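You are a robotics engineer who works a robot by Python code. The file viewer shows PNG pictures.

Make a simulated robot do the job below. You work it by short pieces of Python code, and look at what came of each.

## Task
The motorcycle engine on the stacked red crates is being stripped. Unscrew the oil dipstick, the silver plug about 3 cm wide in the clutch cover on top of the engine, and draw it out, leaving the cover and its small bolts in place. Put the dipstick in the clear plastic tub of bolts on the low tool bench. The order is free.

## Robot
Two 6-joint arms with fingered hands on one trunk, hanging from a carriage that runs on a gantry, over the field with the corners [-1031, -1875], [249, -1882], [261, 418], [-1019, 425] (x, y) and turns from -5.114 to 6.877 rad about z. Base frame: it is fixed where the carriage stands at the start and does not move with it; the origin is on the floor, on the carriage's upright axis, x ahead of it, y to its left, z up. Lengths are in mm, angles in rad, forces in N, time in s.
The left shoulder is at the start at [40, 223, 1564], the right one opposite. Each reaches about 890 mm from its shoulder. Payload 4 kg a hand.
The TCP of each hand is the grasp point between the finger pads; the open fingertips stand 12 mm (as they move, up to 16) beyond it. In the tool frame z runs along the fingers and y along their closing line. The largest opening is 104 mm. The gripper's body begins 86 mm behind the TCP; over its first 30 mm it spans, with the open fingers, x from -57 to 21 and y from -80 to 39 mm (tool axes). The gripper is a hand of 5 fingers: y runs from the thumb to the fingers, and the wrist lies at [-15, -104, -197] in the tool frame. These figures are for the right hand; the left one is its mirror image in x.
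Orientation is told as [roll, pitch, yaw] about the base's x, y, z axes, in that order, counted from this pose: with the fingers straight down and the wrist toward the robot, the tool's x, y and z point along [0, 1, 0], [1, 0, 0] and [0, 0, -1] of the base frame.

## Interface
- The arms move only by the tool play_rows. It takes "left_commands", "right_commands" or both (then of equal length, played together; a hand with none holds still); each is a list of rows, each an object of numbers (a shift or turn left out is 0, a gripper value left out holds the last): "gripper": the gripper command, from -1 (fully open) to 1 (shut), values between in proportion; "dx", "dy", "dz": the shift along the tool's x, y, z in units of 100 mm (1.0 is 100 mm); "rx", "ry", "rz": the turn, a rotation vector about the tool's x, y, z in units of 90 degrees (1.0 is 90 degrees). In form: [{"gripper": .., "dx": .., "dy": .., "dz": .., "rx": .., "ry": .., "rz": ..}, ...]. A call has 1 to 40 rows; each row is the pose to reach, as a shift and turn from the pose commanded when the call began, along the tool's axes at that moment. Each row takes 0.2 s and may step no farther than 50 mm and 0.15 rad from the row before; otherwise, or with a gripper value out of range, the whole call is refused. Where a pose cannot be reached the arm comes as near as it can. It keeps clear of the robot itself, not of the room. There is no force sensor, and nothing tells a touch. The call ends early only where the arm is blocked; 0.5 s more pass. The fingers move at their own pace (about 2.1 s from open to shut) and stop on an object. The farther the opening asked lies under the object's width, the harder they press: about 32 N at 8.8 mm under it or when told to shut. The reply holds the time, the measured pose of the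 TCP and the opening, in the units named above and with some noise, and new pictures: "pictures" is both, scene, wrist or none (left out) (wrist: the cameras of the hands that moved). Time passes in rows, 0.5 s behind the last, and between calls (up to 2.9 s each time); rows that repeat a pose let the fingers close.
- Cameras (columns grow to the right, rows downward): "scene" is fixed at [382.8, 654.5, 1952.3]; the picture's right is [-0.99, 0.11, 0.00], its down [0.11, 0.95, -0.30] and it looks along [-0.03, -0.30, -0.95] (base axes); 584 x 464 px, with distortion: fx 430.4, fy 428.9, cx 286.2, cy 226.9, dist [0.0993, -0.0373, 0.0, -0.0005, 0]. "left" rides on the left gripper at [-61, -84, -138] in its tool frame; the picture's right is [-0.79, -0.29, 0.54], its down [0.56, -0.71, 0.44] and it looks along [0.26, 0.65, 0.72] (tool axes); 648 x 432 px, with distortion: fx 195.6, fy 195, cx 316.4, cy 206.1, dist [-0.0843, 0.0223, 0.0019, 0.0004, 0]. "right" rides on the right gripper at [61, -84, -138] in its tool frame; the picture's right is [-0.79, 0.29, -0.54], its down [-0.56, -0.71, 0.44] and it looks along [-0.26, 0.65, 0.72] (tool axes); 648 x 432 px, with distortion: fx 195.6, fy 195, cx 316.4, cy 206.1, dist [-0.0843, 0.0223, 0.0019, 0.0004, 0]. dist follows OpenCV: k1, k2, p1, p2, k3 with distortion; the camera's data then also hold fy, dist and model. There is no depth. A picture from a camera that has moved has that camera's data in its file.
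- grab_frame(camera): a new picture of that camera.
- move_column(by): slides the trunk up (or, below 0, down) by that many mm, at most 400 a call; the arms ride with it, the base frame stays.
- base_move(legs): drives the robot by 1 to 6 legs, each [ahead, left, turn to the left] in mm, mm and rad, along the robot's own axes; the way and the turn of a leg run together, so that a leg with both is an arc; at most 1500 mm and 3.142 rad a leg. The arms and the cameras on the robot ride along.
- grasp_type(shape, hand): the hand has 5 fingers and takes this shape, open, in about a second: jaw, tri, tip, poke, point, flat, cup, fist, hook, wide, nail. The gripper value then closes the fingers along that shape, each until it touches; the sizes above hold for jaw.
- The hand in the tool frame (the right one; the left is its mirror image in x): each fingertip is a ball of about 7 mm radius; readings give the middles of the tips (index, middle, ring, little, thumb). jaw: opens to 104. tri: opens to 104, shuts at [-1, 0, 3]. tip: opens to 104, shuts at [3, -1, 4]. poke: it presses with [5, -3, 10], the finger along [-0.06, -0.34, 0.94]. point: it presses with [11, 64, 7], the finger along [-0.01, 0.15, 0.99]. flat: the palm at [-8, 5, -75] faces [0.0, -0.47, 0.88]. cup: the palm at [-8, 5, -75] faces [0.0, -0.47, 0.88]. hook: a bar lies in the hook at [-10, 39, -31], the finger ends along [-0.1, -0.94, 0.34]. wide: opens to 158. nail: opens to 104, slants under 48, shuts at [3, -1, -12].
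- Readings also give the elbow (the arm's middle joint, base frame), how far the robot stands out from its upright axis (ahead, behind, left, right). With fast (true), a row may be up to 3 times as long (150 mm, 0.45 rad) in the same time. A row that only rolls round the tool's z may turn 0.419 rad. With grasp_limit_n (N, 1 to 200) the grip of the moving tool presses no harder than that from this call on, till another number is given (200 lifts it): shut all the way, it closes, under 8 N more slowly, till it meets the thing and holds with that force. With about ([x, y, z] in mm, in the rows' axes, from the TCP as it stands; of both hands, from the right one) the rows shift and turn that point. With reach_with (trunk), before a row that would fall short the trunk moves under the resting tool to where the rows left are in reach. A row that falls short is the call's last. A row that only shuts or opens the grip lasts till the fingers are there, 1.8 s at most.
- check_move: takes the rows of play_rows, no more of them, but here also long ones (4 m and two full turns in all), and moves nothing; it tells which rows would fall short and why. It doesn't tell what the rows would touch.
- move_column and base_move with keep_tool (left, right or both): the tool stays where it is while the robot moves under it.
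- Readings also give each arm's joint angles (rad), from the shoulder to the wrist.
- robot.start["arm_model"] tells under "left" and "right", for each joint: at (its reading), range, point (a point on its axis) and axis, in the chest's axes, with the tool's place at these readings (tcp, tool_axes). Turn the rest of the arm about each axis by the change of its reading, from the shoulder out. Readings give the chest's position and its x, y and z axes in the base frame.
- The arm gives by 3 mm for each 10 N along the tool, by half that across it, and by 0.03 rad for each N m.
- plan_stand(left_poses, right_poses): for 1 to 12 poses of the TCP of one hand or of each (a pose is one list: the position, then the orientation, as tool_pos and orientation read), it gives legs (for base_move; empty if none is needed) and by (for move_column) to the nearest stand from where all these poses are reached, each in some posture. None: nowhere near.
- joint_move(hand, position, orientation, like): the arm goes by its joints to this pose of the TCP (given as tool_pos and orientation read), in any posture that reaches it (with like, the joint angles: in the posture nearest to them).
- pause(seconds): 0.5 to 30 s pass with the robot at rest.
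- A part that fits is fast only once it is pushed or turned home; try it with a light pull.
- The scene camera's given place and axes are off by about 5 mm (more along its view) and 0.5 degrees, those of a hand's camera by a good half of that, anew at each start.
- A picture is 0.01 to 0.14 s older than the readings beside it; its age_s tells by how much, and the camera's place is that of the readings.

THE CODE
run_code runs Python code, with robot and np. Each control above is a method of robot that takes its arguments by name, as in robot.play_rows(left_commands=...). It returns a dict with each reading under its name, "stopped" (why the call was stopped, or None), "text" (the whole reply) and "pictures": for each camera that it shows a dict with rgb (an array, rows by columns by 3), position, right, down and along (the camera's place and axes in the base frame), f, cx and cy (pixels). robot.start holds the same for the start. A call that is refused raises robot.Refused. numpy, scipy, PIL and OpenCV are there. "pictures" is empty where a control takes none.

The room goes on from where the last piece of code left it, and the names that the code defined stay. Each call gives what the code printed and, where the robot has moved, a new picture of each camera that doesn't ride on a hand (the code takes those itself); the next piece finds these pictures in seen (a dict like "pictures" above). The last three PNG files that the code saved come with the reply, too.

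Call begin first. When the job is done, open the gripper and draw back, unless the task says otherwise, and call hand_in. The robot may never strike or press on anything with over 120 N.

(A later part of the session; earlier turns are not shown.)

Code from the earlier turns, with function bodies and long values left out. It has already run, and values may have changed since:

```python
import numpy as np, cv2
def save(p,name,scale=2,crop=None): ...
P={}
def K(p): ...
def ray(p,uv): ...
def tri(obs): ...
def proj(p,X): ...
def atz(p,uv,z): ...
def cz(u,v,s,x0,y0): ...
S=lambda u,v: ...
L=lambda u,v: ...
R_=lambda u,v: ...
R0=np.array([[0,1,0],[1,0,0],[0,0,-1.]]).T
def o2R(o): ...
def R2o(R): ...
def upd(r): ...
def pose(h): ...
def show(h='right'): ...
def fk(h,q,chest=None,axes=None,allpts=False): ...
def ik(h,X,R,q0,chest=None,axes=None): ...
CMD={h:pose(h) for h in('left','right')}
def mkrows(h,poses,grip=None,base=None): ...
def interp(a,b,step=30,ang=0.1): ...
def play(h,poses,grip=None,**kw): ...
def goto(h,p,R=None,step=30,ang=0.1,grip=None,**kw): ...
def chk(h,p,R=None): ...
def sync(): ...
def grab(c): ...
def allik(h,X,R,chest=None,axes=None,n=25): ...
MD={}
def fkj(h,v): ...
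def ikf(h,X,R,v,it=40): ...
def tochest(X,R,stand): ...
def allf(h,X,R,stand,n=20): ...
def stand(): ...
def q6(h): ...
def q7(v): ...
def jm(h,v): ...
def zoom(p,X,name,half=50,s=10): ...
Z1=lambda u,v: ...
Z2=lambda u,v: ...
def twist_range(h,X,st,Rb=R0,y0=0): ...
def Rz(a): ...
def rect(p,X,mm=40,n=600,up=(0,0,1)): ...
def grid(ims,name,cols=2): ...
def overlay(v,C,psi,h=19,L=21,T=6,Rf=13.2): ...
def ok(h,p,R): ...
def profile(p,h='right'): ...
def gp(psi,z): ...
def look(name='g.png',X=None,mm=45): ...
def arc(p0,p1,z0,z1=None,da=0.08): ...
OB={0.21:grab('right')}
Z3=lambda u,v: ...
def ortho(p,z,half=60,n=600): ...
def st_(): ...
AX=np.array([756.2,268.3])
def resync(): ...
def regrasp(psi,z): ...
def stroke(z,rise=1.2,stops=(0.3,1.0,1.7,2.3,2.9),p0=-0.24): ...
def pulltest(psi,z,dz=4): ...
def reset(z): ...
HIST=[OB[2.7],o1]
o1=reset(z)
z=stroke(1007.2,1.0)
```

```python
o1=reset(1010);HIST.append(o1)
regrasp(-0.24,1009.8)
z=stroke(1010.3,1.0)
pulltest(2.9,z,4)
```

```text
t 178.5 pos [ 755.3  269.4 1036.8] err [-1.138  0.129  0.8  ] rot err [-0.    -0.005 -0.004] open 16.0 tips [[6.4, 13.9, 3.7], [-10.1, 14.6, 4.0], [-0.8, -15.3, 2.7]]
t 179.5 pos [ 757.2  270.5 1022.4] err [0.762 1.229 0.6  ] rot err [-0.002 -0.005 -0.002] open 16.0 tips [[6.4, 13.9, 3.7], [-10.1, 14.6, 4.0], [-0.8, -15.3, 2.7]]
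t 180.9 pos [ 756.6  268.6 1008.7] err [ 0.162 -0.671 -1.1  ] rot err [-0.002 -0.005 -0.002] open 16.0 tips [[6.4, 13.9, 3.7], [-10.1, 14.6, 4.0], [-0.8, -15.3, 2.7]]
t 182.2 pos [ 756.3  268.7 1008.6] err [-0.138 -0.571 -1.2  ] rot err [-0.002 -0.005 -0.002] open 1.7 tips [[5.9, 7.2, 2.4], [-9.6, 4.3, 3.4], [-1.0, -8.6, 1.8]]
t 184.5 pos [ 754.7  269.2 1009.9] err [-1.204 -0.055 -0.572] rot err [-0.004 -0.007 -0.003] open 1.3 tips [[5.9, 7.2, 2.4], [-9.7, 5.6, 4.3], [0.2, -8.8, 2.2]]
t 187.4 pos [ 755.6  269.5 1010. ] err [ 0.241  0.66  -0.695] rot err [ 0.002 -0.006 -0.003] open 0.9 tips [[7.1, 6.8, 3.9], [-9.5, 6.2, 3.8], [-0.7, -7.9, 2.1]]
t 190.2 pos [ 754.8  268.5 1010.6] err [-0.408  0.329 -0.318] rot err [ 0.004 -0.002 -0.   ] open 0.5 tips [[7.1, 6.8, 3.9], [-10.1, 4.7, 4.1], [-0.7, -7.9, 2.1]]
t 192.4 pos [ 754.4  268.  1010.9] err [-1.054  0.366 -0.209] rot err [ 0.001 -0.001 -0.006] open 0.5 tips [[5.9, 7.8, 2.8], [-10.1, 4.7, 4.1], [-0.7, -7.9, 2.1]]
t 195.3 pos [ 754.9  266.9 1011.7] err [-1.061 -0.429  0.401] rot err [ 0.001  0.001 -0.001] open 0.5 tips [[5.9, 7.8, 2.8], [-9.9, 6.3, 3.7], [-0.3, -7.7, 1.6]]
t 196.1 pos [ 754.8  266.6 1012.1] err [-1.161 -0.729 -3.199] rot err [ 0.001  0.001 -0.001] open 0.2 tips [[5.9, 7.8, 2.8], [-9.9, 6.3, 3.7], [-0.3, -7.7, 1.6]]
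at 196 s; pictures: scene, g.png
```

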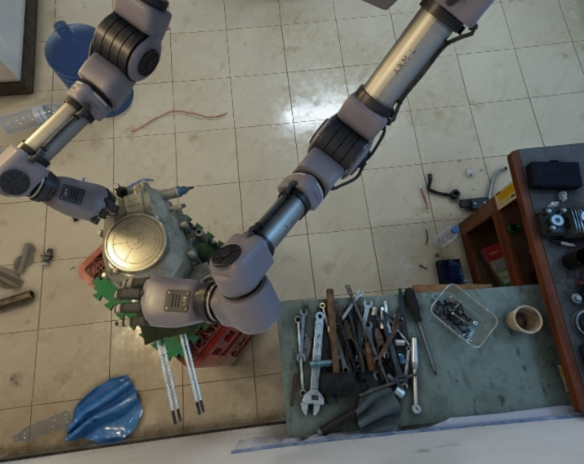

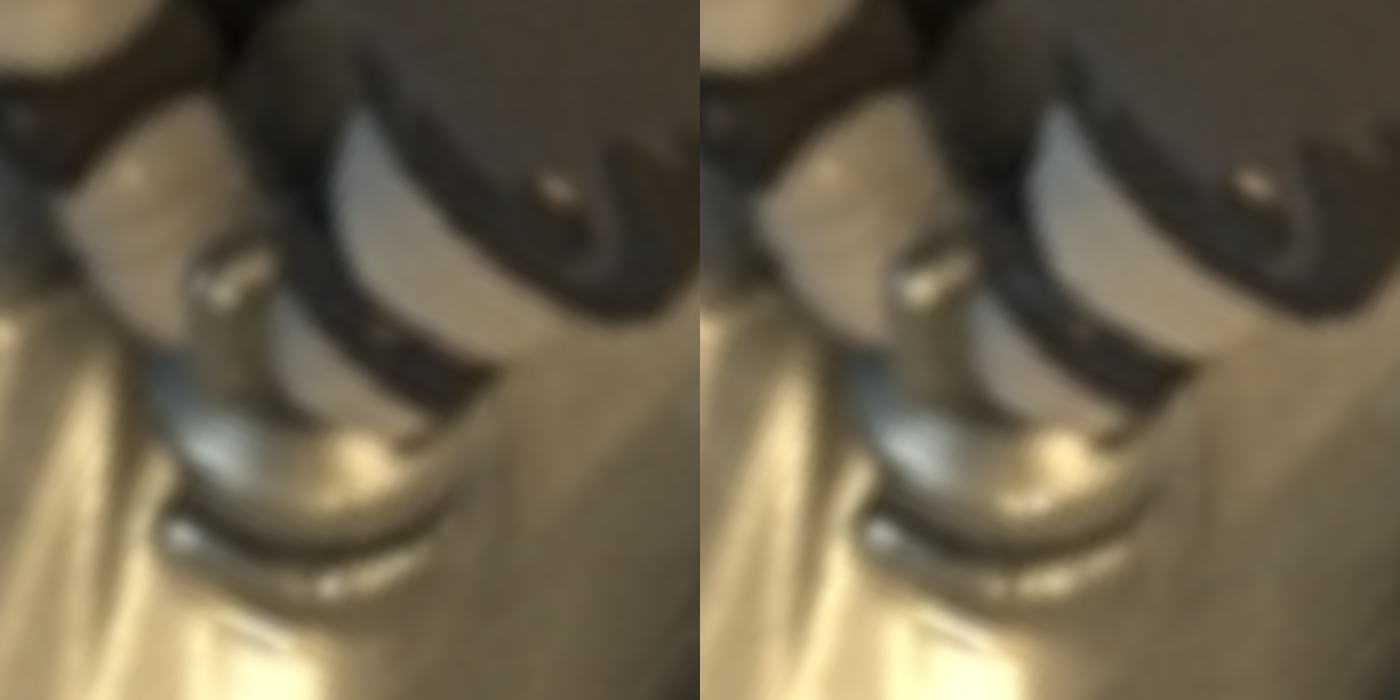

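```python
o1=reset(1011.5);HIST.append(o1)
grid([rect(p,np.r_[AX,995],22,500) for p in HIST],'h.png',3)
regrasp(-0.24,1010.8)
z=stroke(1011.3,1.0)
pulltest(2.9,z,4)
```

```text
t 205.7 pos [ 756.9  268.8 1038.7] err [ 0.462 -0.471  1.2  ] rot err [-0.001 -0.005 -0.006] open 15.0 tips [[6.8, 14.9, 3.9], [-10.5, 14.8, 4.3], [0.7, -15.1, 3.5]]
t 206.8 pos [ 755.4  268.3 1020.1] err [-1.038 -0.971 -2.7  ] rot err [-0.003 -0.004 -0.004] open 15.0 tips [[6.8, 14.9, 3.9], [-10.5, 14.8, 4.3], [0.7, -15.1, 3.5]]
t 207.9 pos [ 757.2  269.6 1010.4] err [ 0.762  0.329 -0.4  ] rot err [-0.003 -0.004 -0.004] open 15.0 tips [[6.8, 14.9, 3.9], [-10.5, 14.8, 4.3], [0.7, -15.1, 3.5]]
t 209.2 pos [ 755.5  271.  1012. ] err [-0.938  1.729  1.2  ] rot err [-0.003 -0.004 -0.004] open 0.0 tips [[6.8, 7.8, 3.9], [-10.3, 5.9, 3.9], [0.7, -7.2, 3.4]]
t 211.6 pos [ 755.2  271.  1011.7] err [-0.704  1.745  0.228] rot err [-0.003 -0.005 -0.002] open 0.0 tips [[6.8, 7.8, 3.9], [-10.3, 5.9, 3.9], [0.7, -7.2, 3.4]]
t 214.2 pos [ 754.1  269.4 1012. ] err [-1.259  0.56   0.305] rot err [ 0.    -0.009 -0.004] open 0.0 tips [[6.8, 7.8, 3.9], [-10.3, 5.9, 3.9], [0.7, -7.2, 3.4]]
t 216.9 pos [ 753.2  268.2 1011.8] err [-2.008  0.029 -0.118] rot err [-0.004 -0.008 -0.005] open 0.0 tips [[6.8, 7.8, 3.9], [-10.3, 5.9, 3.9], [0.7, -7.2, 3.4]]
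t 219.3 pos [ 754.9  267.2 1011.9] err [-0.554 -0.434 -0.209] rot err [-0.001 -0.005 -0.002] open 0.0 tips [[6.8, 7.8, 3.9], [-10.3, 5.9, 3.9], [0.7, -7.2, 3.4]]
t 221.8 pos [ 756.7  265.7 1011.9] err [ 0.739 -1.629 -0.399] rot err [0.004 0.003 0.002] open 0.0 tips [[6.8, 7.8, 3.9], [-10.3, 5.9, 3.9], [0.7, -7.2, 3.4]]
t 222.7 pos [ 756.7  266.7 1012.1] err [ 0.739 -0.629 -4.199] rot err [-0.004 -0.006  0.002] open 0.0 tips [[6.8, 7.8, 3.9], [-10.3, 5.9, 3.9], [0.7, -7.2, 3.4]]
at 223 s; pictures: scene, h.png, g.png
```

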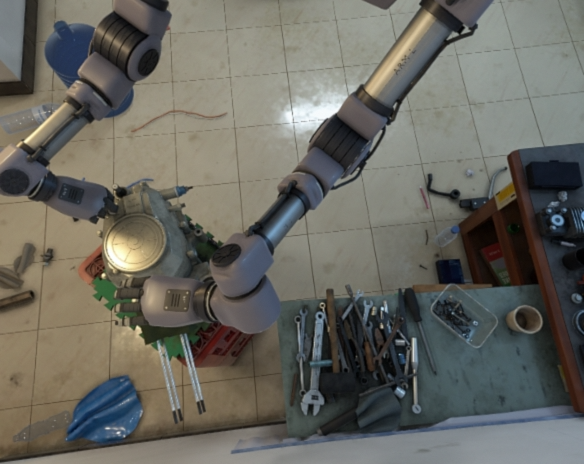

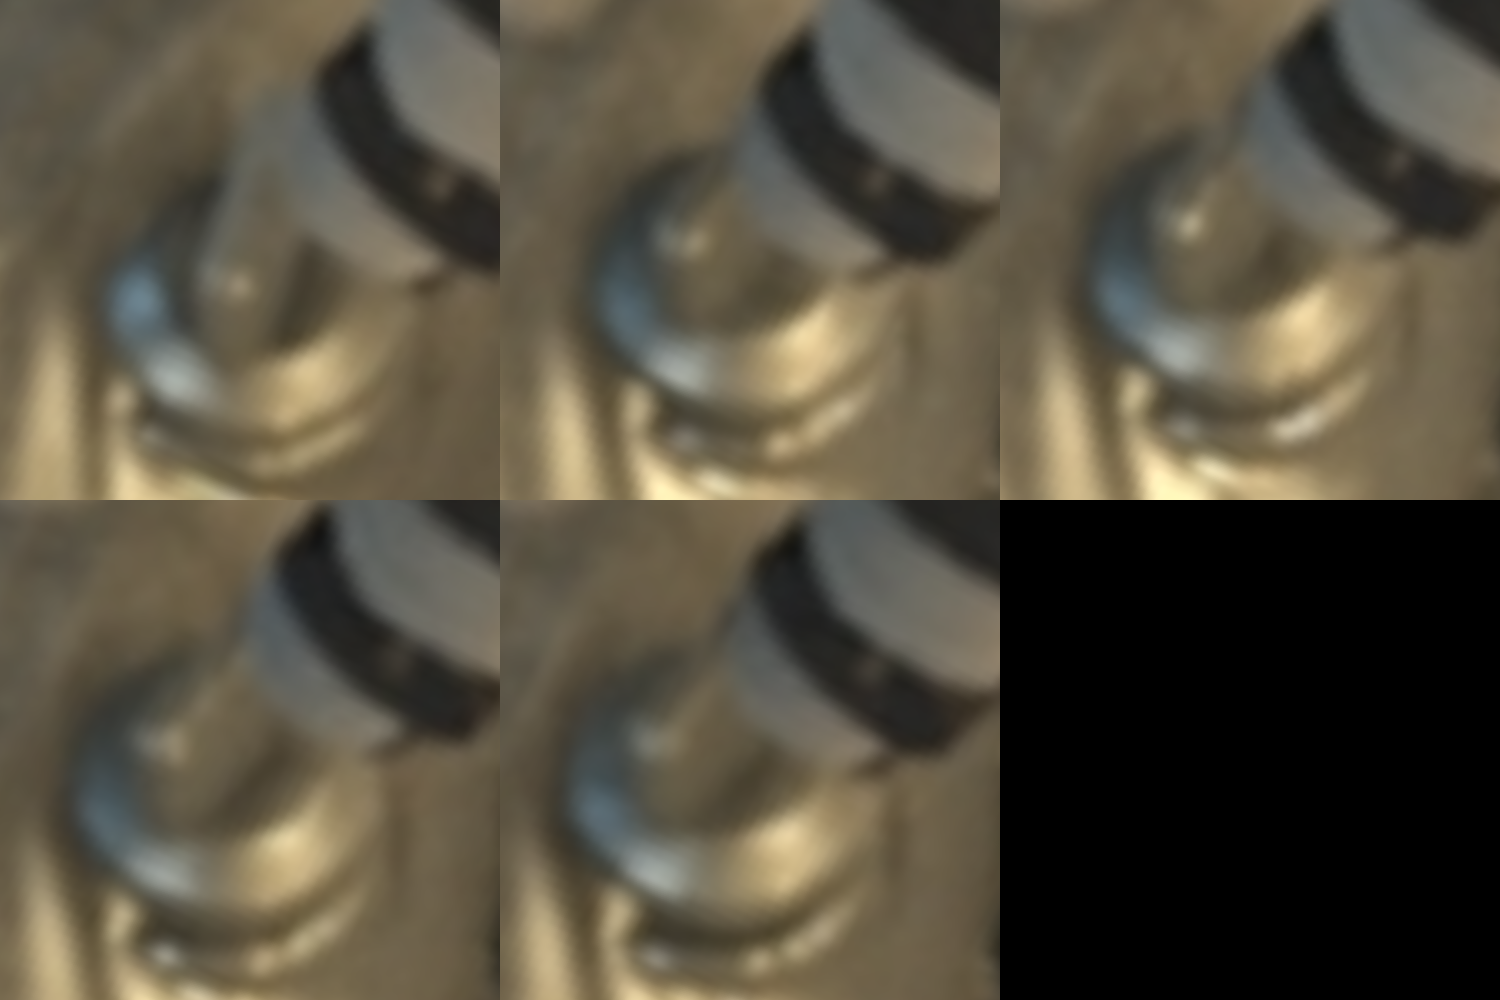

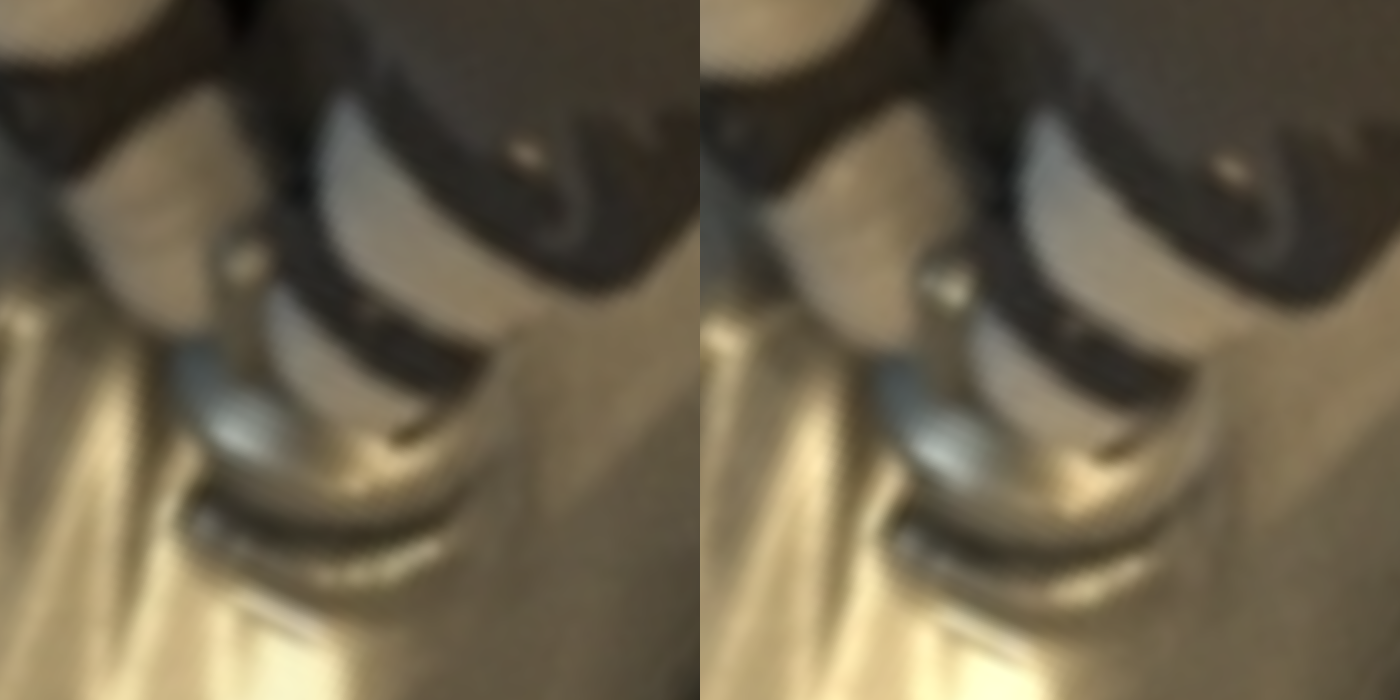

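```python
o1=reset(1012);HIST.append(o1)
regrasp(-0.24,1011.8)
z=stroke(1012.3,0.9)
pulltest(2.9,z,4)
```

```text
t 232.7 pos [ 757.9  270.6 1038.8] err [1.462 1.329 0.8  ] rot err [-0.004 -0.006 -0.001] open 13.9 tips [[6.7, 14.6, 4.1], [-10.4, 14.2, 4.0], [-0.9, -15.1, 3.2]]
t 233.9 pos [ 756.4  267.6 1024. ] err [-0.038 -1.671  0.2  ] rot err [-0.004 -0.006 -0.001] open 13.9 tips [[6.7, 14.6, 4.1], [-10.4, 14.2, 4.0], [-0.9, -15.1, 3.2]]
t 235.4 pos [ 755.4  270.2 1011.2] err [-1.038  0.929 -0.6  ] rot err [-0.004 -0.006 -0.001] open 13.9 tips [[6.7, 14.6, 4.1], [-10.4, 14.2, 4.0], [-0.9, -15.1, 3.2]]
t 237.4 pos [ 755.2  270.2 1011. ] err [-1.238  0.929 -0.8  ] rot err [-0.003 -0.007 -0.   ] open 1.3 tips [[5.3, 8.5, 3.8], [-9.9, 7.9, 2.8], [0.3, -4.9, 2.6]]
t 239.8 pos [ 755.6  269.5 1011.3] err [-0.304  0.245 -1.155] rot err [-0.003 -0.013 -0.004] open 1.3 tips [[5.3, 8.5, 3.8], [-9.9, 7.9, 2.8], [0.3, -4.9, 2.6]]
t 242.6 pos [ 754.8  268.9 1013. ] err [-0.559  0.06   0.345] rot err [-0.005 -0.005  0.003] open 1.0 tips [[6.5, 8.4, 3.6], [-9.4, 7.0, 2.8], [0.3, -4.9, 2.6]]
t 245.5 pos [ 754.3  270.9 1012.3] err [-0.908  2.729 -0.556] rot err [-0.001 -0.008 -0.006] open 0.9 tips [[6.5, 8.4, 3.6], [-9.7, 6.1, 3.5], [0.8, -6.0, 2.3]]
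t 247.9 pos [ 754.   268.9 1013.8] err [-1.454  1.266  0.772] rot err [ 0.002 -0.005 -0.002] open 0.9 tips [[6.5, 8.4, 3.6], [-9.7, 6.1, 3.5], [-0.3, -6.8, 3.0]]
t 250.3 pos [ 754.5  268.5 1013.8] err [-1.461  1.171  0.6  ] rot err [-0.003  0.005  0.   ] open 0.5 tips [[6.5, 8.4, 3.6], [-9.8, 7.5, 2.4], [0.1, -7.6, 1.7]]
t 251.4 pos [ 755.3  269.2 1017.4] err [-0.661  1.871  0.2  ] rot err [-0.002 -0.007 -0.001] open 0.5 tips [[6.5, 8.4, 3.6], [-9.8, 7.5, 2.4], [-0.9, -7.7, 2.7]]
at 251 s; pictures: scene, g.png
```

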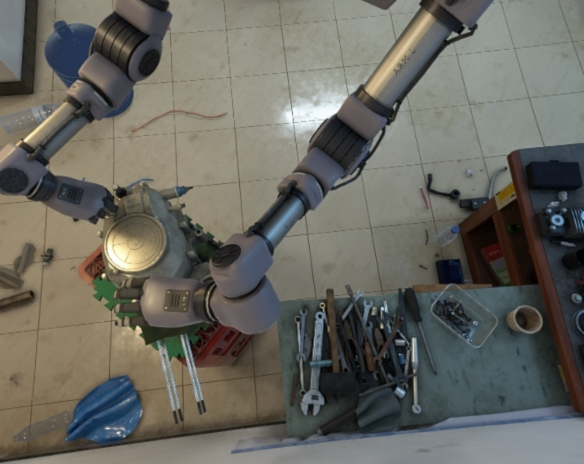

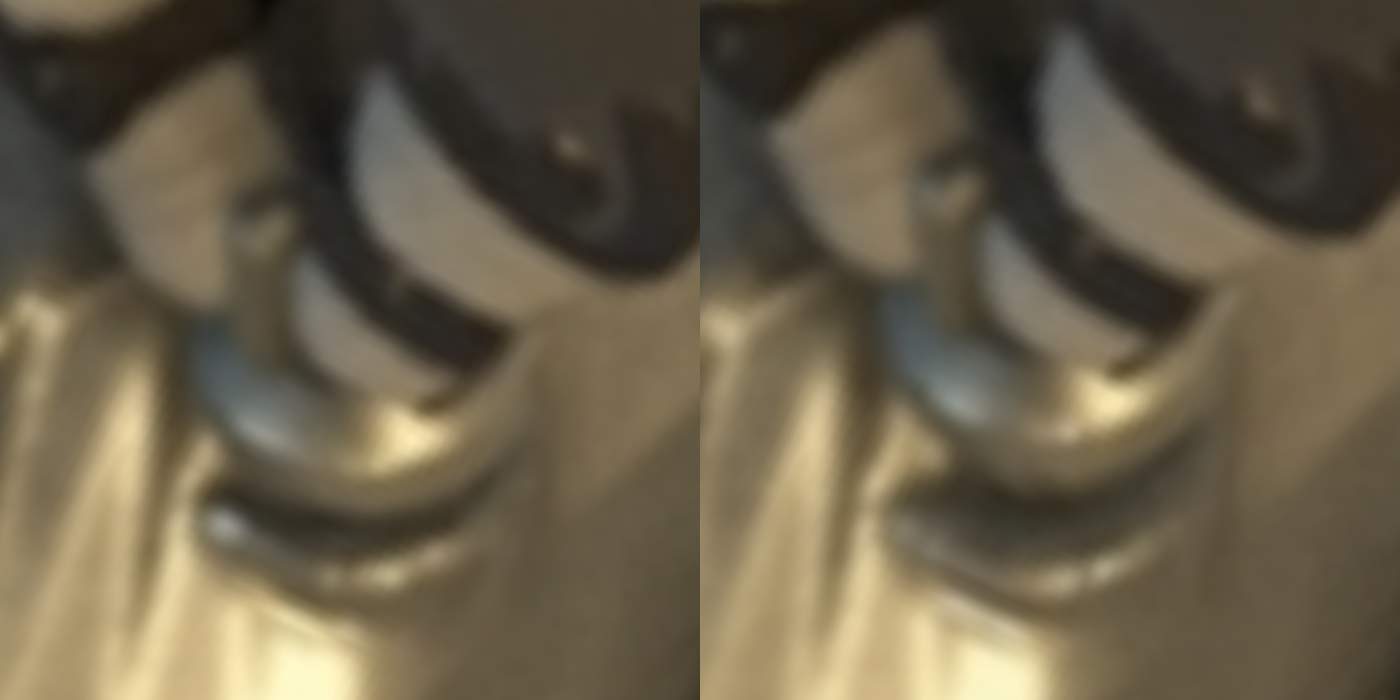

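```python
goto('right',*gp(2.9,1030),step=3);st_();show()
print(robot.check_move(right_commands=mkrows('right',arc(2.9,1.3,1030,1050,da=.1)+[gp(1.3,zz) for zz in range(1060,1200,10)]))['text'])
a=grab('right');b=grab('left');X=np.r_[AX,1005]
grid([rect(a,X,40,700),rect(b,X,50,700)],'g.png')
```

```text
t 252.8 pos [ 756.2  268.7 1031.8] err [0.239 1.371 1.8  ] rot err [-0.002 -0.007 -0.001] open 0.4 tips [[6.5, 8.4, 3.6], [-9.6, 6.9, 3.6], [0.5, -6.7, 2.1]]
right t 252.8 [756.2, 268.7, 1031.8] [0.0, 0.007, 2.899] open 0.4 q [0.742, 0.169, 0.0, 0.906, 0.721, -1.922, -1.925] elb [608.4, 63.0, 1268.2] chest [211.1, -9.6, 1498.5] [212.3, -8.8, 0.945]
every row is in reach
right fingertips at the last pose, as now bent (base frame): [[750.0, 280.0, 1186.0], [765.0, 274.0, 1186.0], [778.0, 259.0, 1256.0], [793.0, 252.0, 1260.0], [752.0, 263.0, 1188.0]]
at 253 s; pictures: scene, g.png
```

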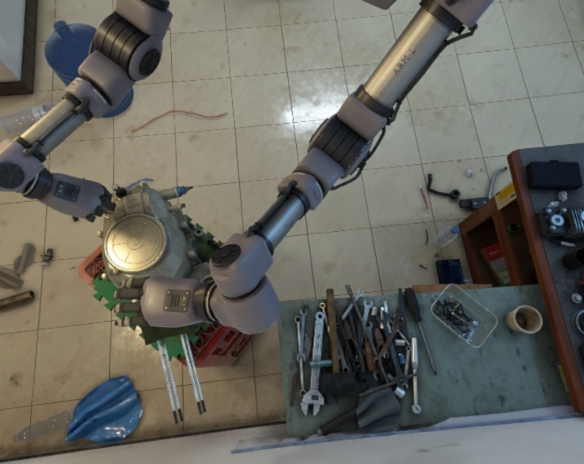

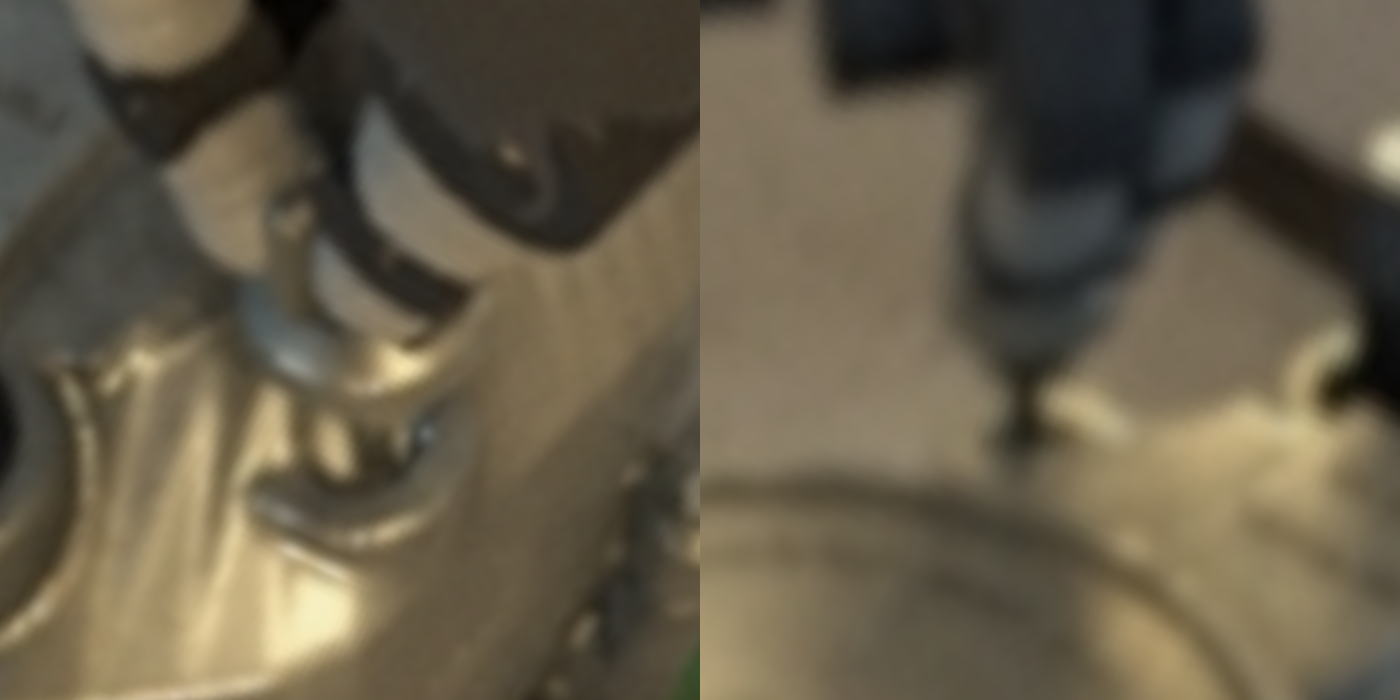

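```python
play('right',arc(2.9,2.3,1030,1045,da=.06));st_()
play('right',arc(2.3,1.4,1045,1060,da=.08));st_()
a=grab('right');b=grab('left');X=np.r_[AX,1020]
i1=[rect(a,X,60,600),rect(b,X,70,600)]
goto('right',*gp(1.4,1100),step=5);st_()
a=grab('right');b=grab('left');X=np.r_[AX,1040]
grid(i1+[rect(a,X,60,600),rect(b,X,70,600)],'g.png')
```

```text
t 255.5 pos [ 753.5  268.3 1044.7] err [-1.954  0.666 -0.3  ] rot err [ 0.004 -0.002  0.002] open 0.5 tips [[6.5, 8.4, 3.6], [-9.4, 6.6, 2.6], [0.5, -6.7, 2.1]]
t 258.3 pos [ 754.   270.6 1059.4] err [-1.215  2.13  -0.6  ] rot err [ 0.003 -0.002 -0.003] open 0.6 tips [[6.5, 8.4, 3.6], [-9.7, 5.7, 2.5], [0.5, -7.2, 1.7]]
t 260.4 pos [ 754.2  269.6 1099.2] err [-1.015  1.13  -0.8  ] rot err [ 0.001 -0.003 -0.003] open 0.4 tips [[6.5, 8.4, 3.6], [-9.7, 5.7, 2.5], [0.2, -6.7, 2.6]]
at 260 s; pictures: scene, g.png
```

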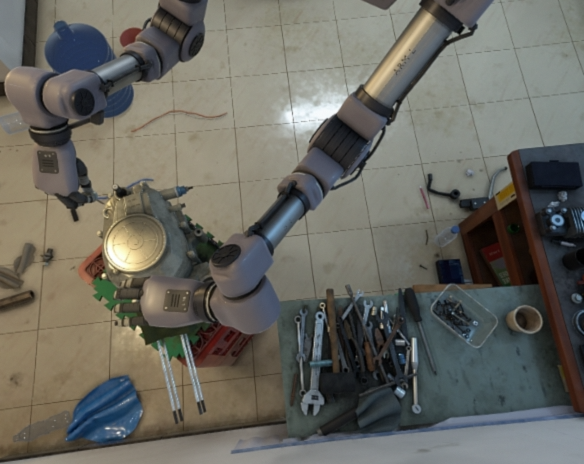

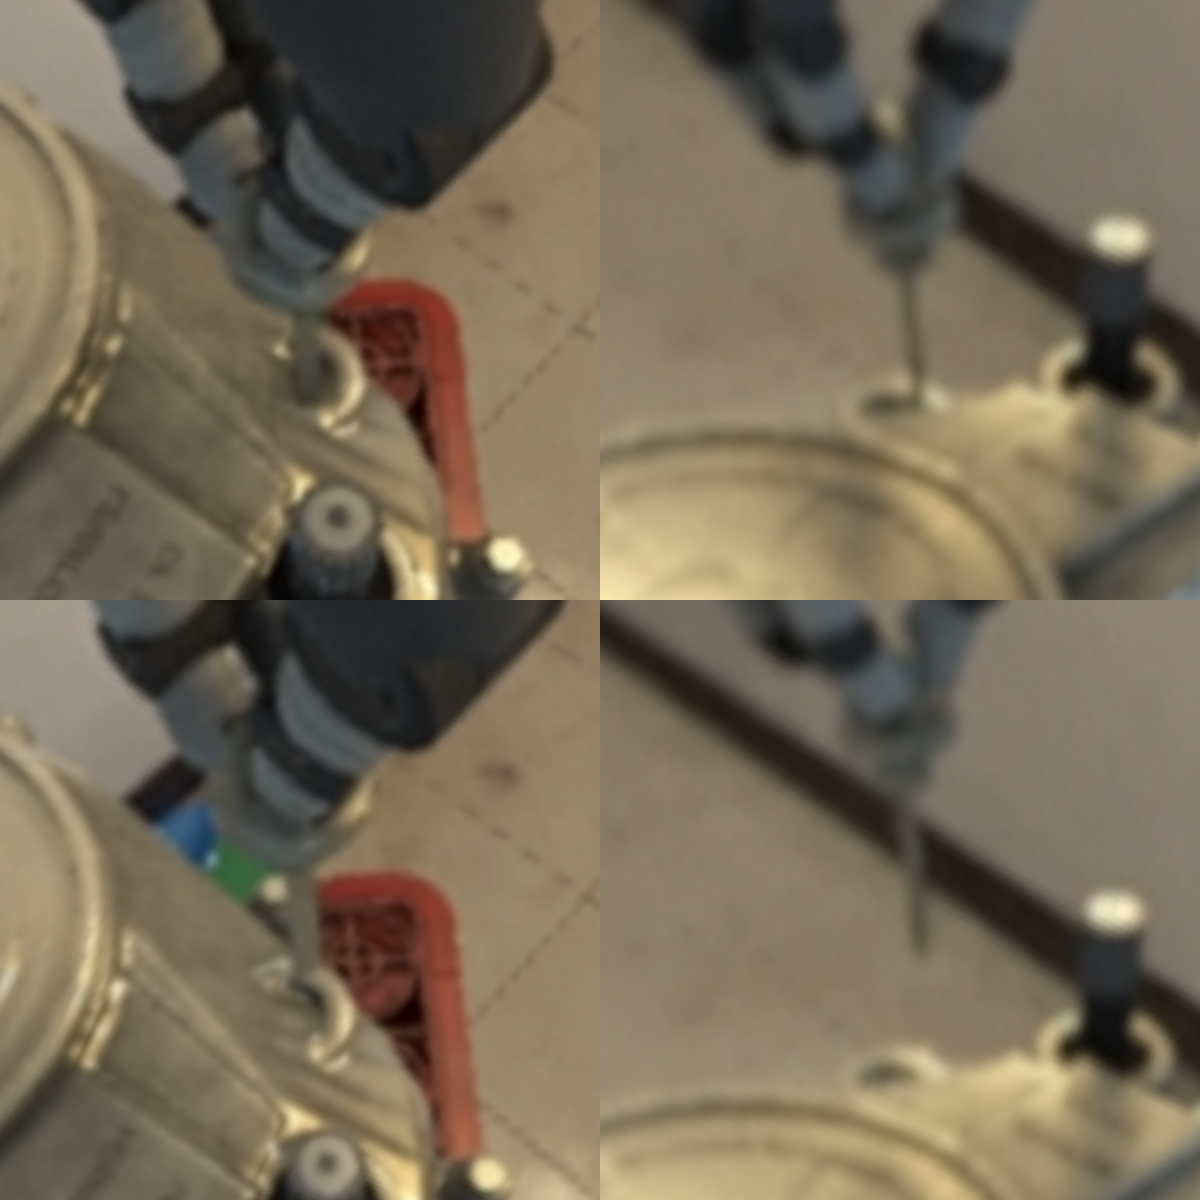

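```python
goto('right',*gp(1.3,1160),step=10);st_()
b=grab('left');X,R=pose('right');save(rect(b,X+[0,0,-35],70,700),'z1.png',1)
CMD['left']=pose('left')
print(ok('left',[115,553,1130],Rz(.945)@R0)[1][:150])
goto('left',[115,553,1130],Rz(.945)@R0);show('left')
Rl=Rz(2.0)@R0
print(ok('left',[-200,480,1000],Rl)[1][:150])
P['l5']=grab('left');save(P['l5'],'l.png',2)
```

```text
t 262.2 pos [ 753.2  270.  1159.9] err [-2.036  1.433 -0.1  ] rot err [-0.001 -0.007 -0.002] open 0.4 tips [[6.5, 8.4, 3.6], [-9.7, 5.7, 2.5], [0.2, -6.7, 2.6]]
every row is in reach
left fingertips at the last pose, as now bent (base frame): [[158.0, 595.0, 1126.0], [141.0, 608.0, 1125.0], [124.0, 620.0, 1129
left t 266.1 [116.5, 553.3, 1131.5] [0.0, -0.005, 0.939] open 103.7 q [-0.503, 1.161, 0.0, 2.262, 0.485, -0.922, 0.815] elb [-227.6, 304.7, 1363.4] chest [211.2, -9.6, 1498.6] [212.4, -8.8, 0.945]
left hand would fall short: row 1, 2, 3, 4, 5, 6, 7, 8 (row 1: the arm can't take that pose from this posture; short by 37.0 mm and 0.105 rad; the las
at 266 s; pictures: scene, z1.png, l.png
```

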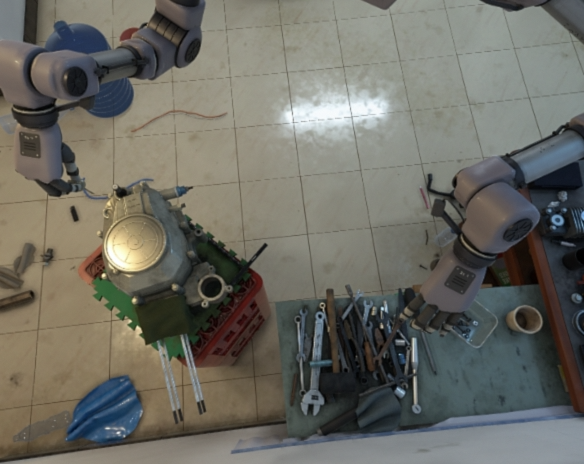

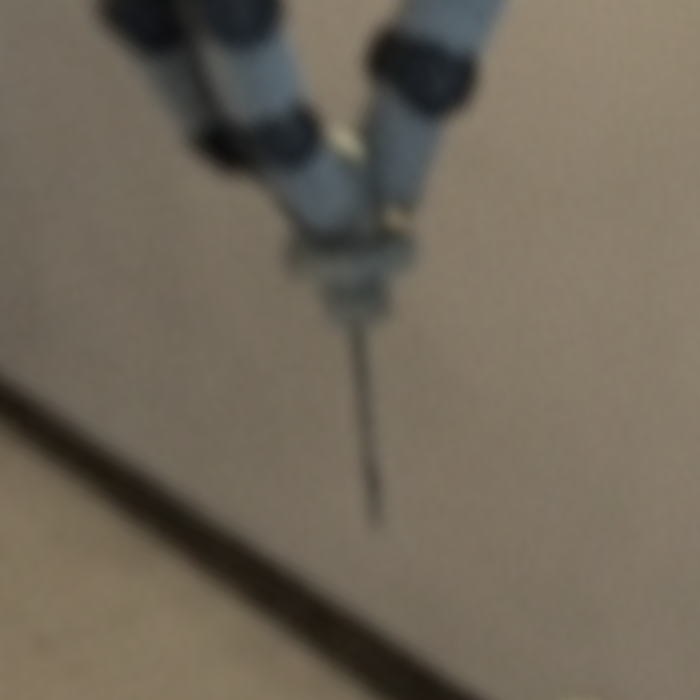

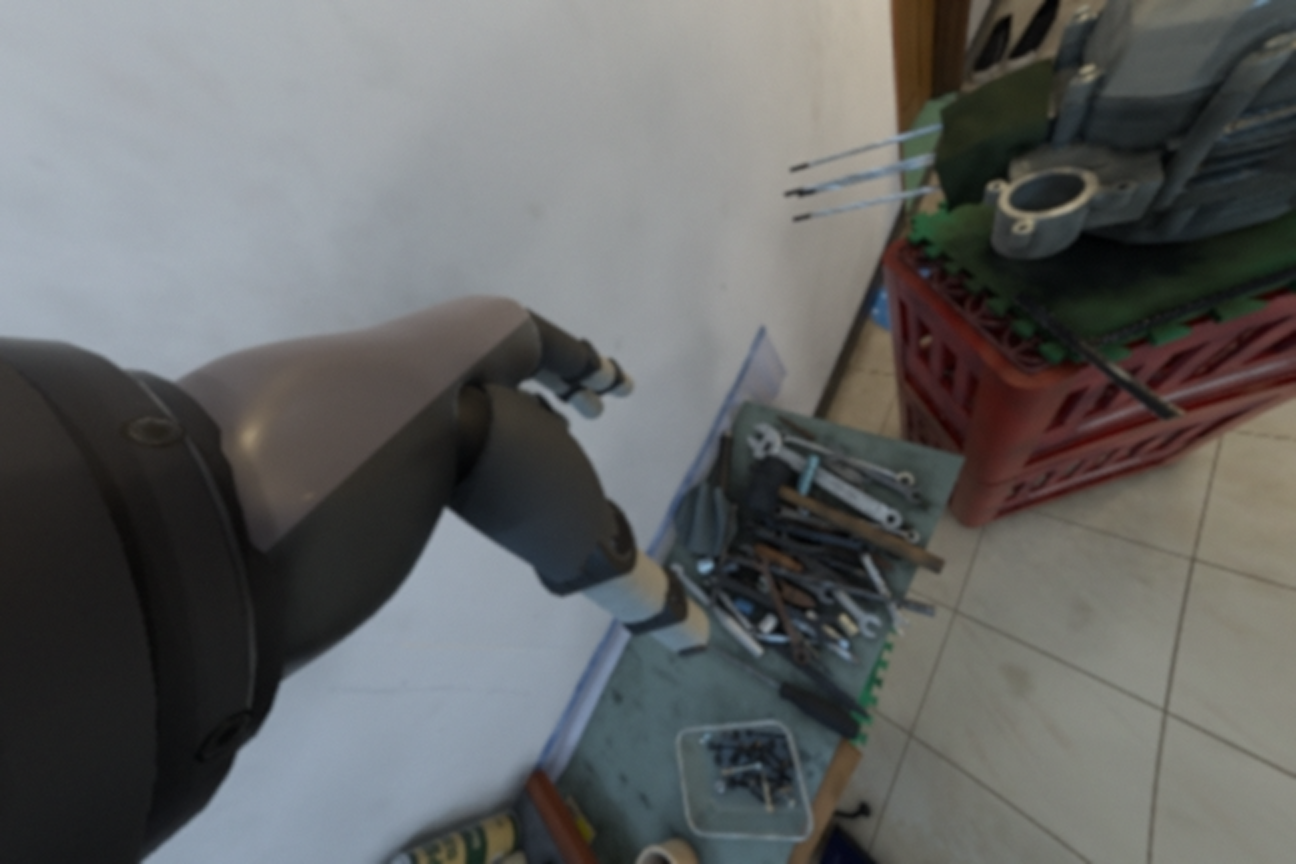

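```python
save(P['scene'],'s.png',6,(400,250,584,400));save(P['l5'],'l.png',6,(250,330,450,432))
```

```text
at 266 s; pictures: s.png, l.png
```

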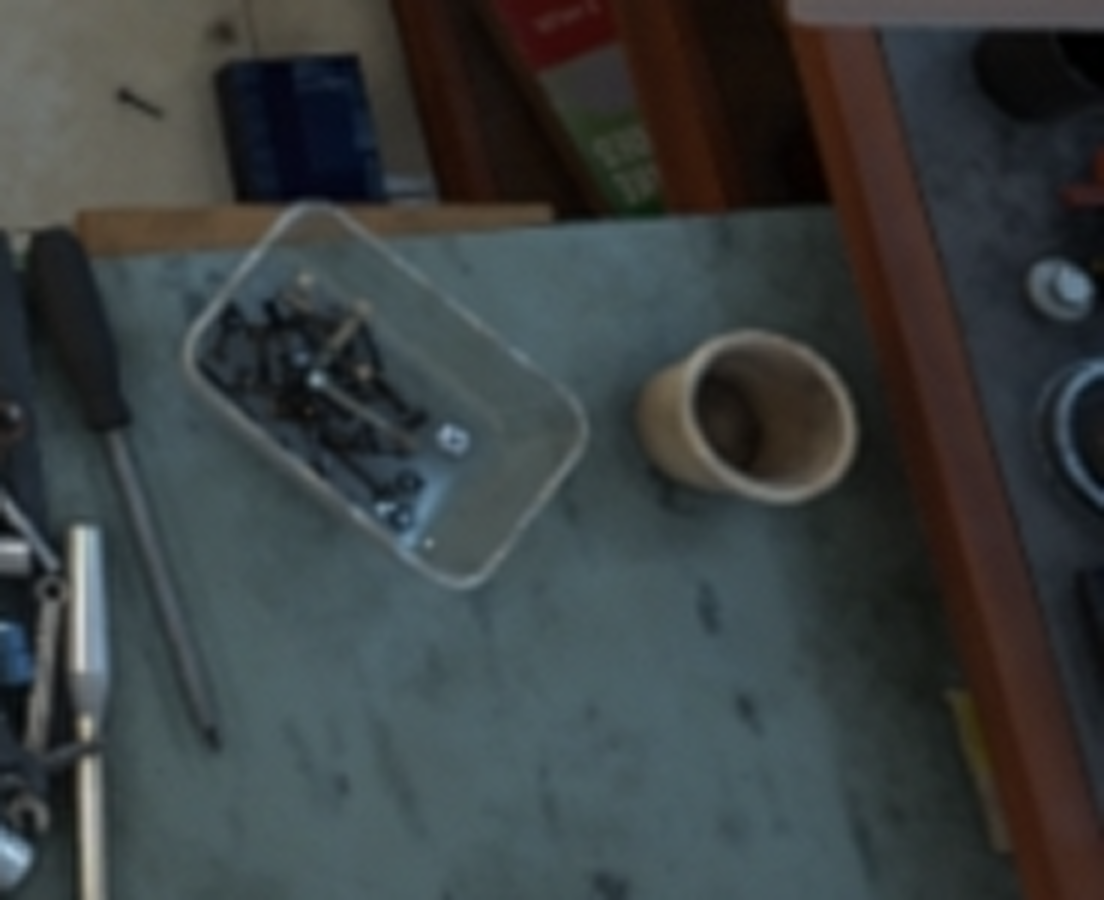

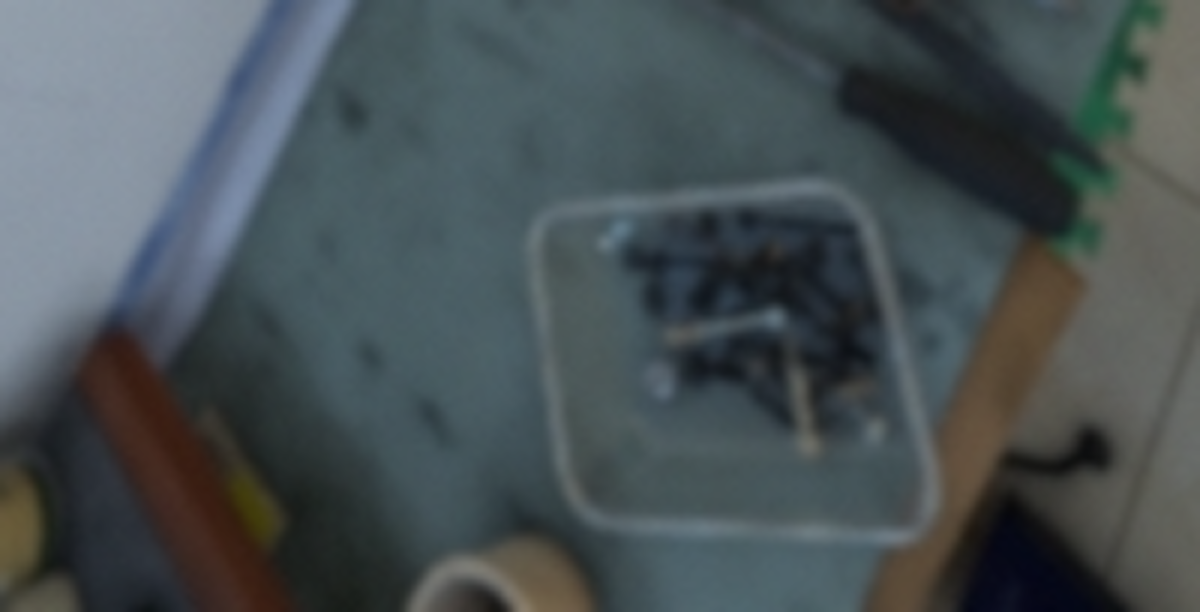

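```python
S=lambda u,v:(P['scene'],cz(u,v,6,400,250));L=lambda u,v:(P['l5'],cz(u,v,6,250,330))
cs=[]
for a,b in(((315,203),(922,530)),((584,430),(585,513)),((463,584),(542,220)),((188,355),(840,188))):
    X,e=tri([S(*a),L(*b)]);cs.append(X);print(X,e)
cs=np.array(cs);print(cs.mean(0),np.linalg.norm(cs-np.roll(cs,1,0),axis=1))
print('nut',tri([S(452,438),L(660,380)]),'bolt',tri([S(317,378),L(775,318)]),'stain',tri([S(708,608),L(430,418)]))
print('table corner',tri([(P['scene'],(573,412)),L(105,335)]))
for z in(700,800): print(z,[atz(P['scene'],uv,z) for uv in((508,155),(573,412))])
print('cup',atz(P['scene'],S(770,415)[1],640))
```

```text
[-139.483  476.644  650.009] [0.0, 0.0]
[-264.901  596.102  595.742] [0.4, 0.4]
[-172.797  662.999  621.454] [3.0, 3.0]
[-56.857 544.74  659.139] [0.6, 0.6]
[-158.51   570.121  631.586] [107.459 181.507 116.702 169.845]
nut (array([-203.887,  593.05 ,  582.395]), [1.6, 1.6]) bolt (array([-139.593,  557.479,  595.793]), [1.1, 1.1]) stain (array([-309.559,  686.316,  573.432]), [2.1, 2.1])
table corner (array([-385.992,  851.578,  632.168]), [4.5, 4.5])
700 [array([-382.827,  100.75 ,  700.   ]), array([-341.91 ,  842.771,  700.   ])]
800 [array([-321.689,  144.969,  800.   ]), array([-284.04 ,  827.737,  800.   ])]
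cup [-333.265  599.504  640.   ]
at 266 s; pictures: none, as the robot has not moved
```

```python
TUB=np.array([-160,570,630.])
def Rt(psi,tilt): return o2R([0,tilt,psi])
def follow(h,path,st,v):
    out=[]
    for X,R in path:
        Xc,Rc=tochest(X,R,st);w,e=ikf(h,Xc,Rc,v,30)
        if e>.5: return None
        v=w;out.append(v)
    return np.array(out)
path=[(TUB+[0,0,270],Rt(2.36,0)),(TUB+[0,0,150],Rt(2.36,0)),(TUB+[0,0,80],Rt(2.36,.4)),(TUB+[0,0,40],Rt(2.36,.75)),(TUB+[0,0,-15],Rt(2.36,.75))]
res=[];rg=MD['right']['rg']
for hd in(2.0,2.2,2.4,2.6):
  for fx in(200,260,320,380):
    for fy in(-260,-320,-380,-440):
      for zc in(1250,1320,1390):
        b=TUB[:2]-(Rz(hd)@[fx,fy,0])[:2];st=(b[0],b[1],zc,hd)
        if b[0]>245 or b[1]>400: continue
        o=follow('right',path,st,np.array([0,.3,1.8,0.2,-1.2,0]))
        if o is not None: res.append((min((o-rg[:,0]).min(),(rg[:,1]-o).min()),hd,fx,fy,zc,b,o[0],o[-1]))
res.sort(key=lambda a:-a[0])
for a in res[:12]: print('%.2f'%a[0],*a[1:])
```

```text
0.31 2.0 380 -380 1320 [-347.397   66.331] [-0.473  0.967  2.201  0.708 -0.863  0.194] [ 0.425  0.142  0.556  0.098 -1.082 -0.476]
0.29 2.6 260 -380 1390 [-133.099  110.352] [-0.813  0.555  2.221 -0.075 -0.834  0.795] [ 0.178  0.204  0.614  0.278 -0.919  0.01 ]
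0.29 2.2 380 -380 1320 [-243.598   39.141] [-0.451  0.837  2.226  0.51  -0.981  0.375] [ 0.449  0.161  0.512  0.137 -1.072 -0.31 ]
0.29 2.4 260 -380 1390 [-224.954  114.17 ] [-0.867  0.7    2.209  0.03  -0.699  0.707] [ 0.18   0.185  0.617  0.229 -0.919 -0.153]
0.28 2.4 320 -260 1390 [-99.654 162.129] [-0.478 -0.084  2.233 -0.067 -1.107 -0.014] [ 0.361 -0.013  0.383 -0.01  -0.848  0.052]
0.27 2.4 380 -380 1320 [-136.466   33.114] [-0.408  0.686  2.24   0.333 -1.121  0.497] [ 0.459  0.179  0.491  0.178 -1.068 -0.143]
0.27 2.6 380 -380 1320 [-30.273  48.492] [-0.354  0.531  2.24   0.162 -1.256  0.584] [ 0.452  0.198  0.5    0.22  -1.074  0.027]
0.26 2.2 320 -260 1390 [-181.889  158.271] [-0.48   0.034  2.252  0.123 -1.132 -0.149] [ 0.373 -0.031  0.353 -0.06  -0.831 -0.104]
0.25 2.0 320 -260 1390 [-263.25   170.827] [-0.474  0.155  2.258  0.311 -1.153 -0.279] [ 0.367 -0.049  0.358 -0.11  -0.826 -0.261]
0.24 2.6 380 -320 1320 [ 0.657 99.905] [-0.259  0.149  2.27  -0.05  -1.39   0.318] [ 0.35   0.105  0.705  0.13  -1.162  0.141]
0.24 2.2 260 -380 1390 [-314.218  136.161] [-0.914  0.844  2.19   0.144 -0.563  0.598] [ 0.172  0.165  0.634  0.18  -0.919 -0.314]
0.23 2.0 380 -320 1320 [-292.839   91.3  ] [-0.326  0.569  2.281  0.551 -1.206  0.015] [ 0.357  0.046  0.691  0.005 -1.145 -0.381]
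at 266 s; pictures: none, as the robot has not moved
```

```python
def c2b(p,o):
    s=stand();A=Rz(s[3]);return s[:3]+A@np.array(p,float),A@o2R(o)
X,R=c2b([450,-330,-340],[0,0,0]);print(X,ok('right',X,R)[1][:100])
Xl,Rl=c2b([500,330,-170],[0,-0.7,0]);print(Xl,ok('left',Xl,Rl)[1][:100])
if ok('right',X,R)[0] and ok('left',Xl,Rl)[0]:
    goto('right',X,R,step=15,ang=.06);st_()
    CMD['left']=pose('left');goto('left',Xl,Rl);show('left')
    r=upd(robot.base_move(legs=[[0,120,0.7]]));sync();show('left');show();st_()
    P['l6']=grab('left');P['r6']=grab('right');save(P['l6'],'l.png',2);save(P['r6'],'r.png',2)
```

```text
[ 742.248  161.828 1158.6  ] every row is in reach
right fingertips at the last pose, as now bent (base frame): [[740.0, 174.0, 1
[ 236.607  588.944 1328.6  ] left hand would fall short: row 1, 2, 3, 4 (row 1: the arm can't take that pose from this posture; s
at 266 s; pictures: scene
```

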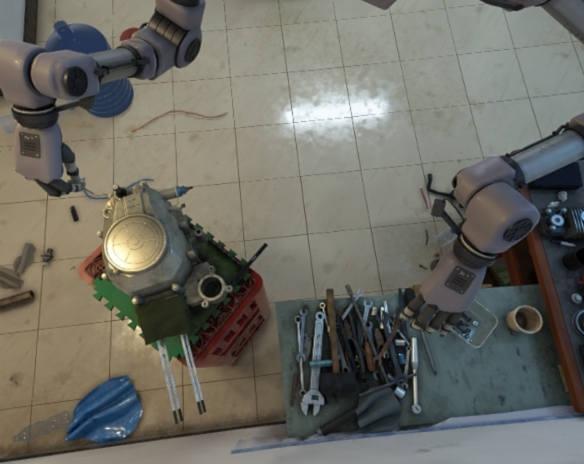

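```python
for v in([0.2,0.5,2.1,0.3,-0.9,0.3],[0.1,0.4,2.2,0.2,-1.0,0.2],[0.3,0.3,2.2,0.2,-1.2,0.2]):
    X_,R_2=fk('left',q7(v));print(v,X_,R2o(R_2),tochest(X_,R_2,stand())[0],ok('left',X_,R_2)[1][:90])
```

```text
[0.2, 0.5, 2.1, 0.3, -0.9, 0.3] [ 268.036  685.061 1311.653] [-0.041 -0.71   0.934] [ 596.312  360.827 -186.947] every row is in reach
left fingertips at the last pose, as now bent (base frame): [[304.0,
[0.1, 0.4, 2.2, 0.2, -1.0, 0.2] [ 263.2    642.52  1273.489] [ 0.069 -0.627  0.869] [ 559.     339.828 -225.111] every row is in reach
left fingertips at the last pose, as now bent (base frame): [[303.0,
[0.3, 0.3, 2.2, 0.2, -1.2, 0.2] [ 293.162  649.565 1329.96 ] [-0.032 -0.634  0.95 ] [ 582.26   319.672 -168.64 ] every row is in reach
left fingertips at the last pose, as now bent (base frame): [[330.0,
at 266 s; pictures: scene
```

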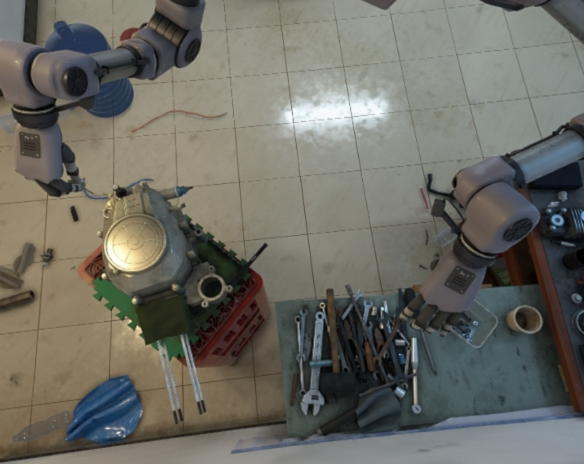

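```python
goto('right',X,R,step=15,ang=.06);st_()
CMD['left']=pose('left');goto('left',*fk('left',q7([0.1,0.4,2.2,0.2,-1.0,0.2])));show('left')
r=upd(robot.base_move(legs=[[0,0,0.8]]));sync();show('left');show();st_()
P['l6']=grab('left');P['r6']=grab('right');save(P['l6'],'l.png',2);save(P['r6'],'r.png',2)
```

```text
t 268.2 pos [ 739.6  164.5 1159.2] err [-2.648  2.672  0.6  ] rot err [-0.002 -0.005  0.003] open 0.1 tips [[6.5, 8.4, 3.6], [-10.4, 7.1, 3.7], [0.2, -6.7, 2.6]]
left t 270.3 [263.0, 642.5, 1272.4] [0.069, -0.624, 0.873] open 103.7 q [0.105, 0.391, 0.0, 2.194, 0.194, -1.002, 0.194] elb [-16.3, 281.9, 1185.1] chest [211.0, -9.5, 1498.6] [212.3, -8.8, 0.945]
left t 272.6 [-217.4, 484.4, 1272.0] [0.068, -0.628, 1.666] open 103.7 q [0.101, 0.394, 0.0, 2.194, 0.195, -0.997, 0.197] elb [-155.7, 32.8, 1187.1] chest [211.0, -9.6, 1498.6] [208.9, -9.1, 1.736]
right t 272.6 [455.9, 489.1, 1159.1] [-0.003, 0.0, 1.742] open 0.2 q [0.045, 0.332, 0.0, 2.255, 0.271, -1.627, 0.204] elb [528.3, 129.4, 1173.4] chest [211.0, -9.6, 1498.6] [208.9, -9.1, 1.736]
t 272.6 pos [ 455.9  489.1 1159.1] err [0. 0. 0.] rot err [0. 0. 0.] open 0.2 tips [[6.5, 8.4, 3.6], [-10.1, 6.2, 2.8], [0.2, -6.7, 2.6]]
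at 273 s; pictures: scene, l.png, r.png
```

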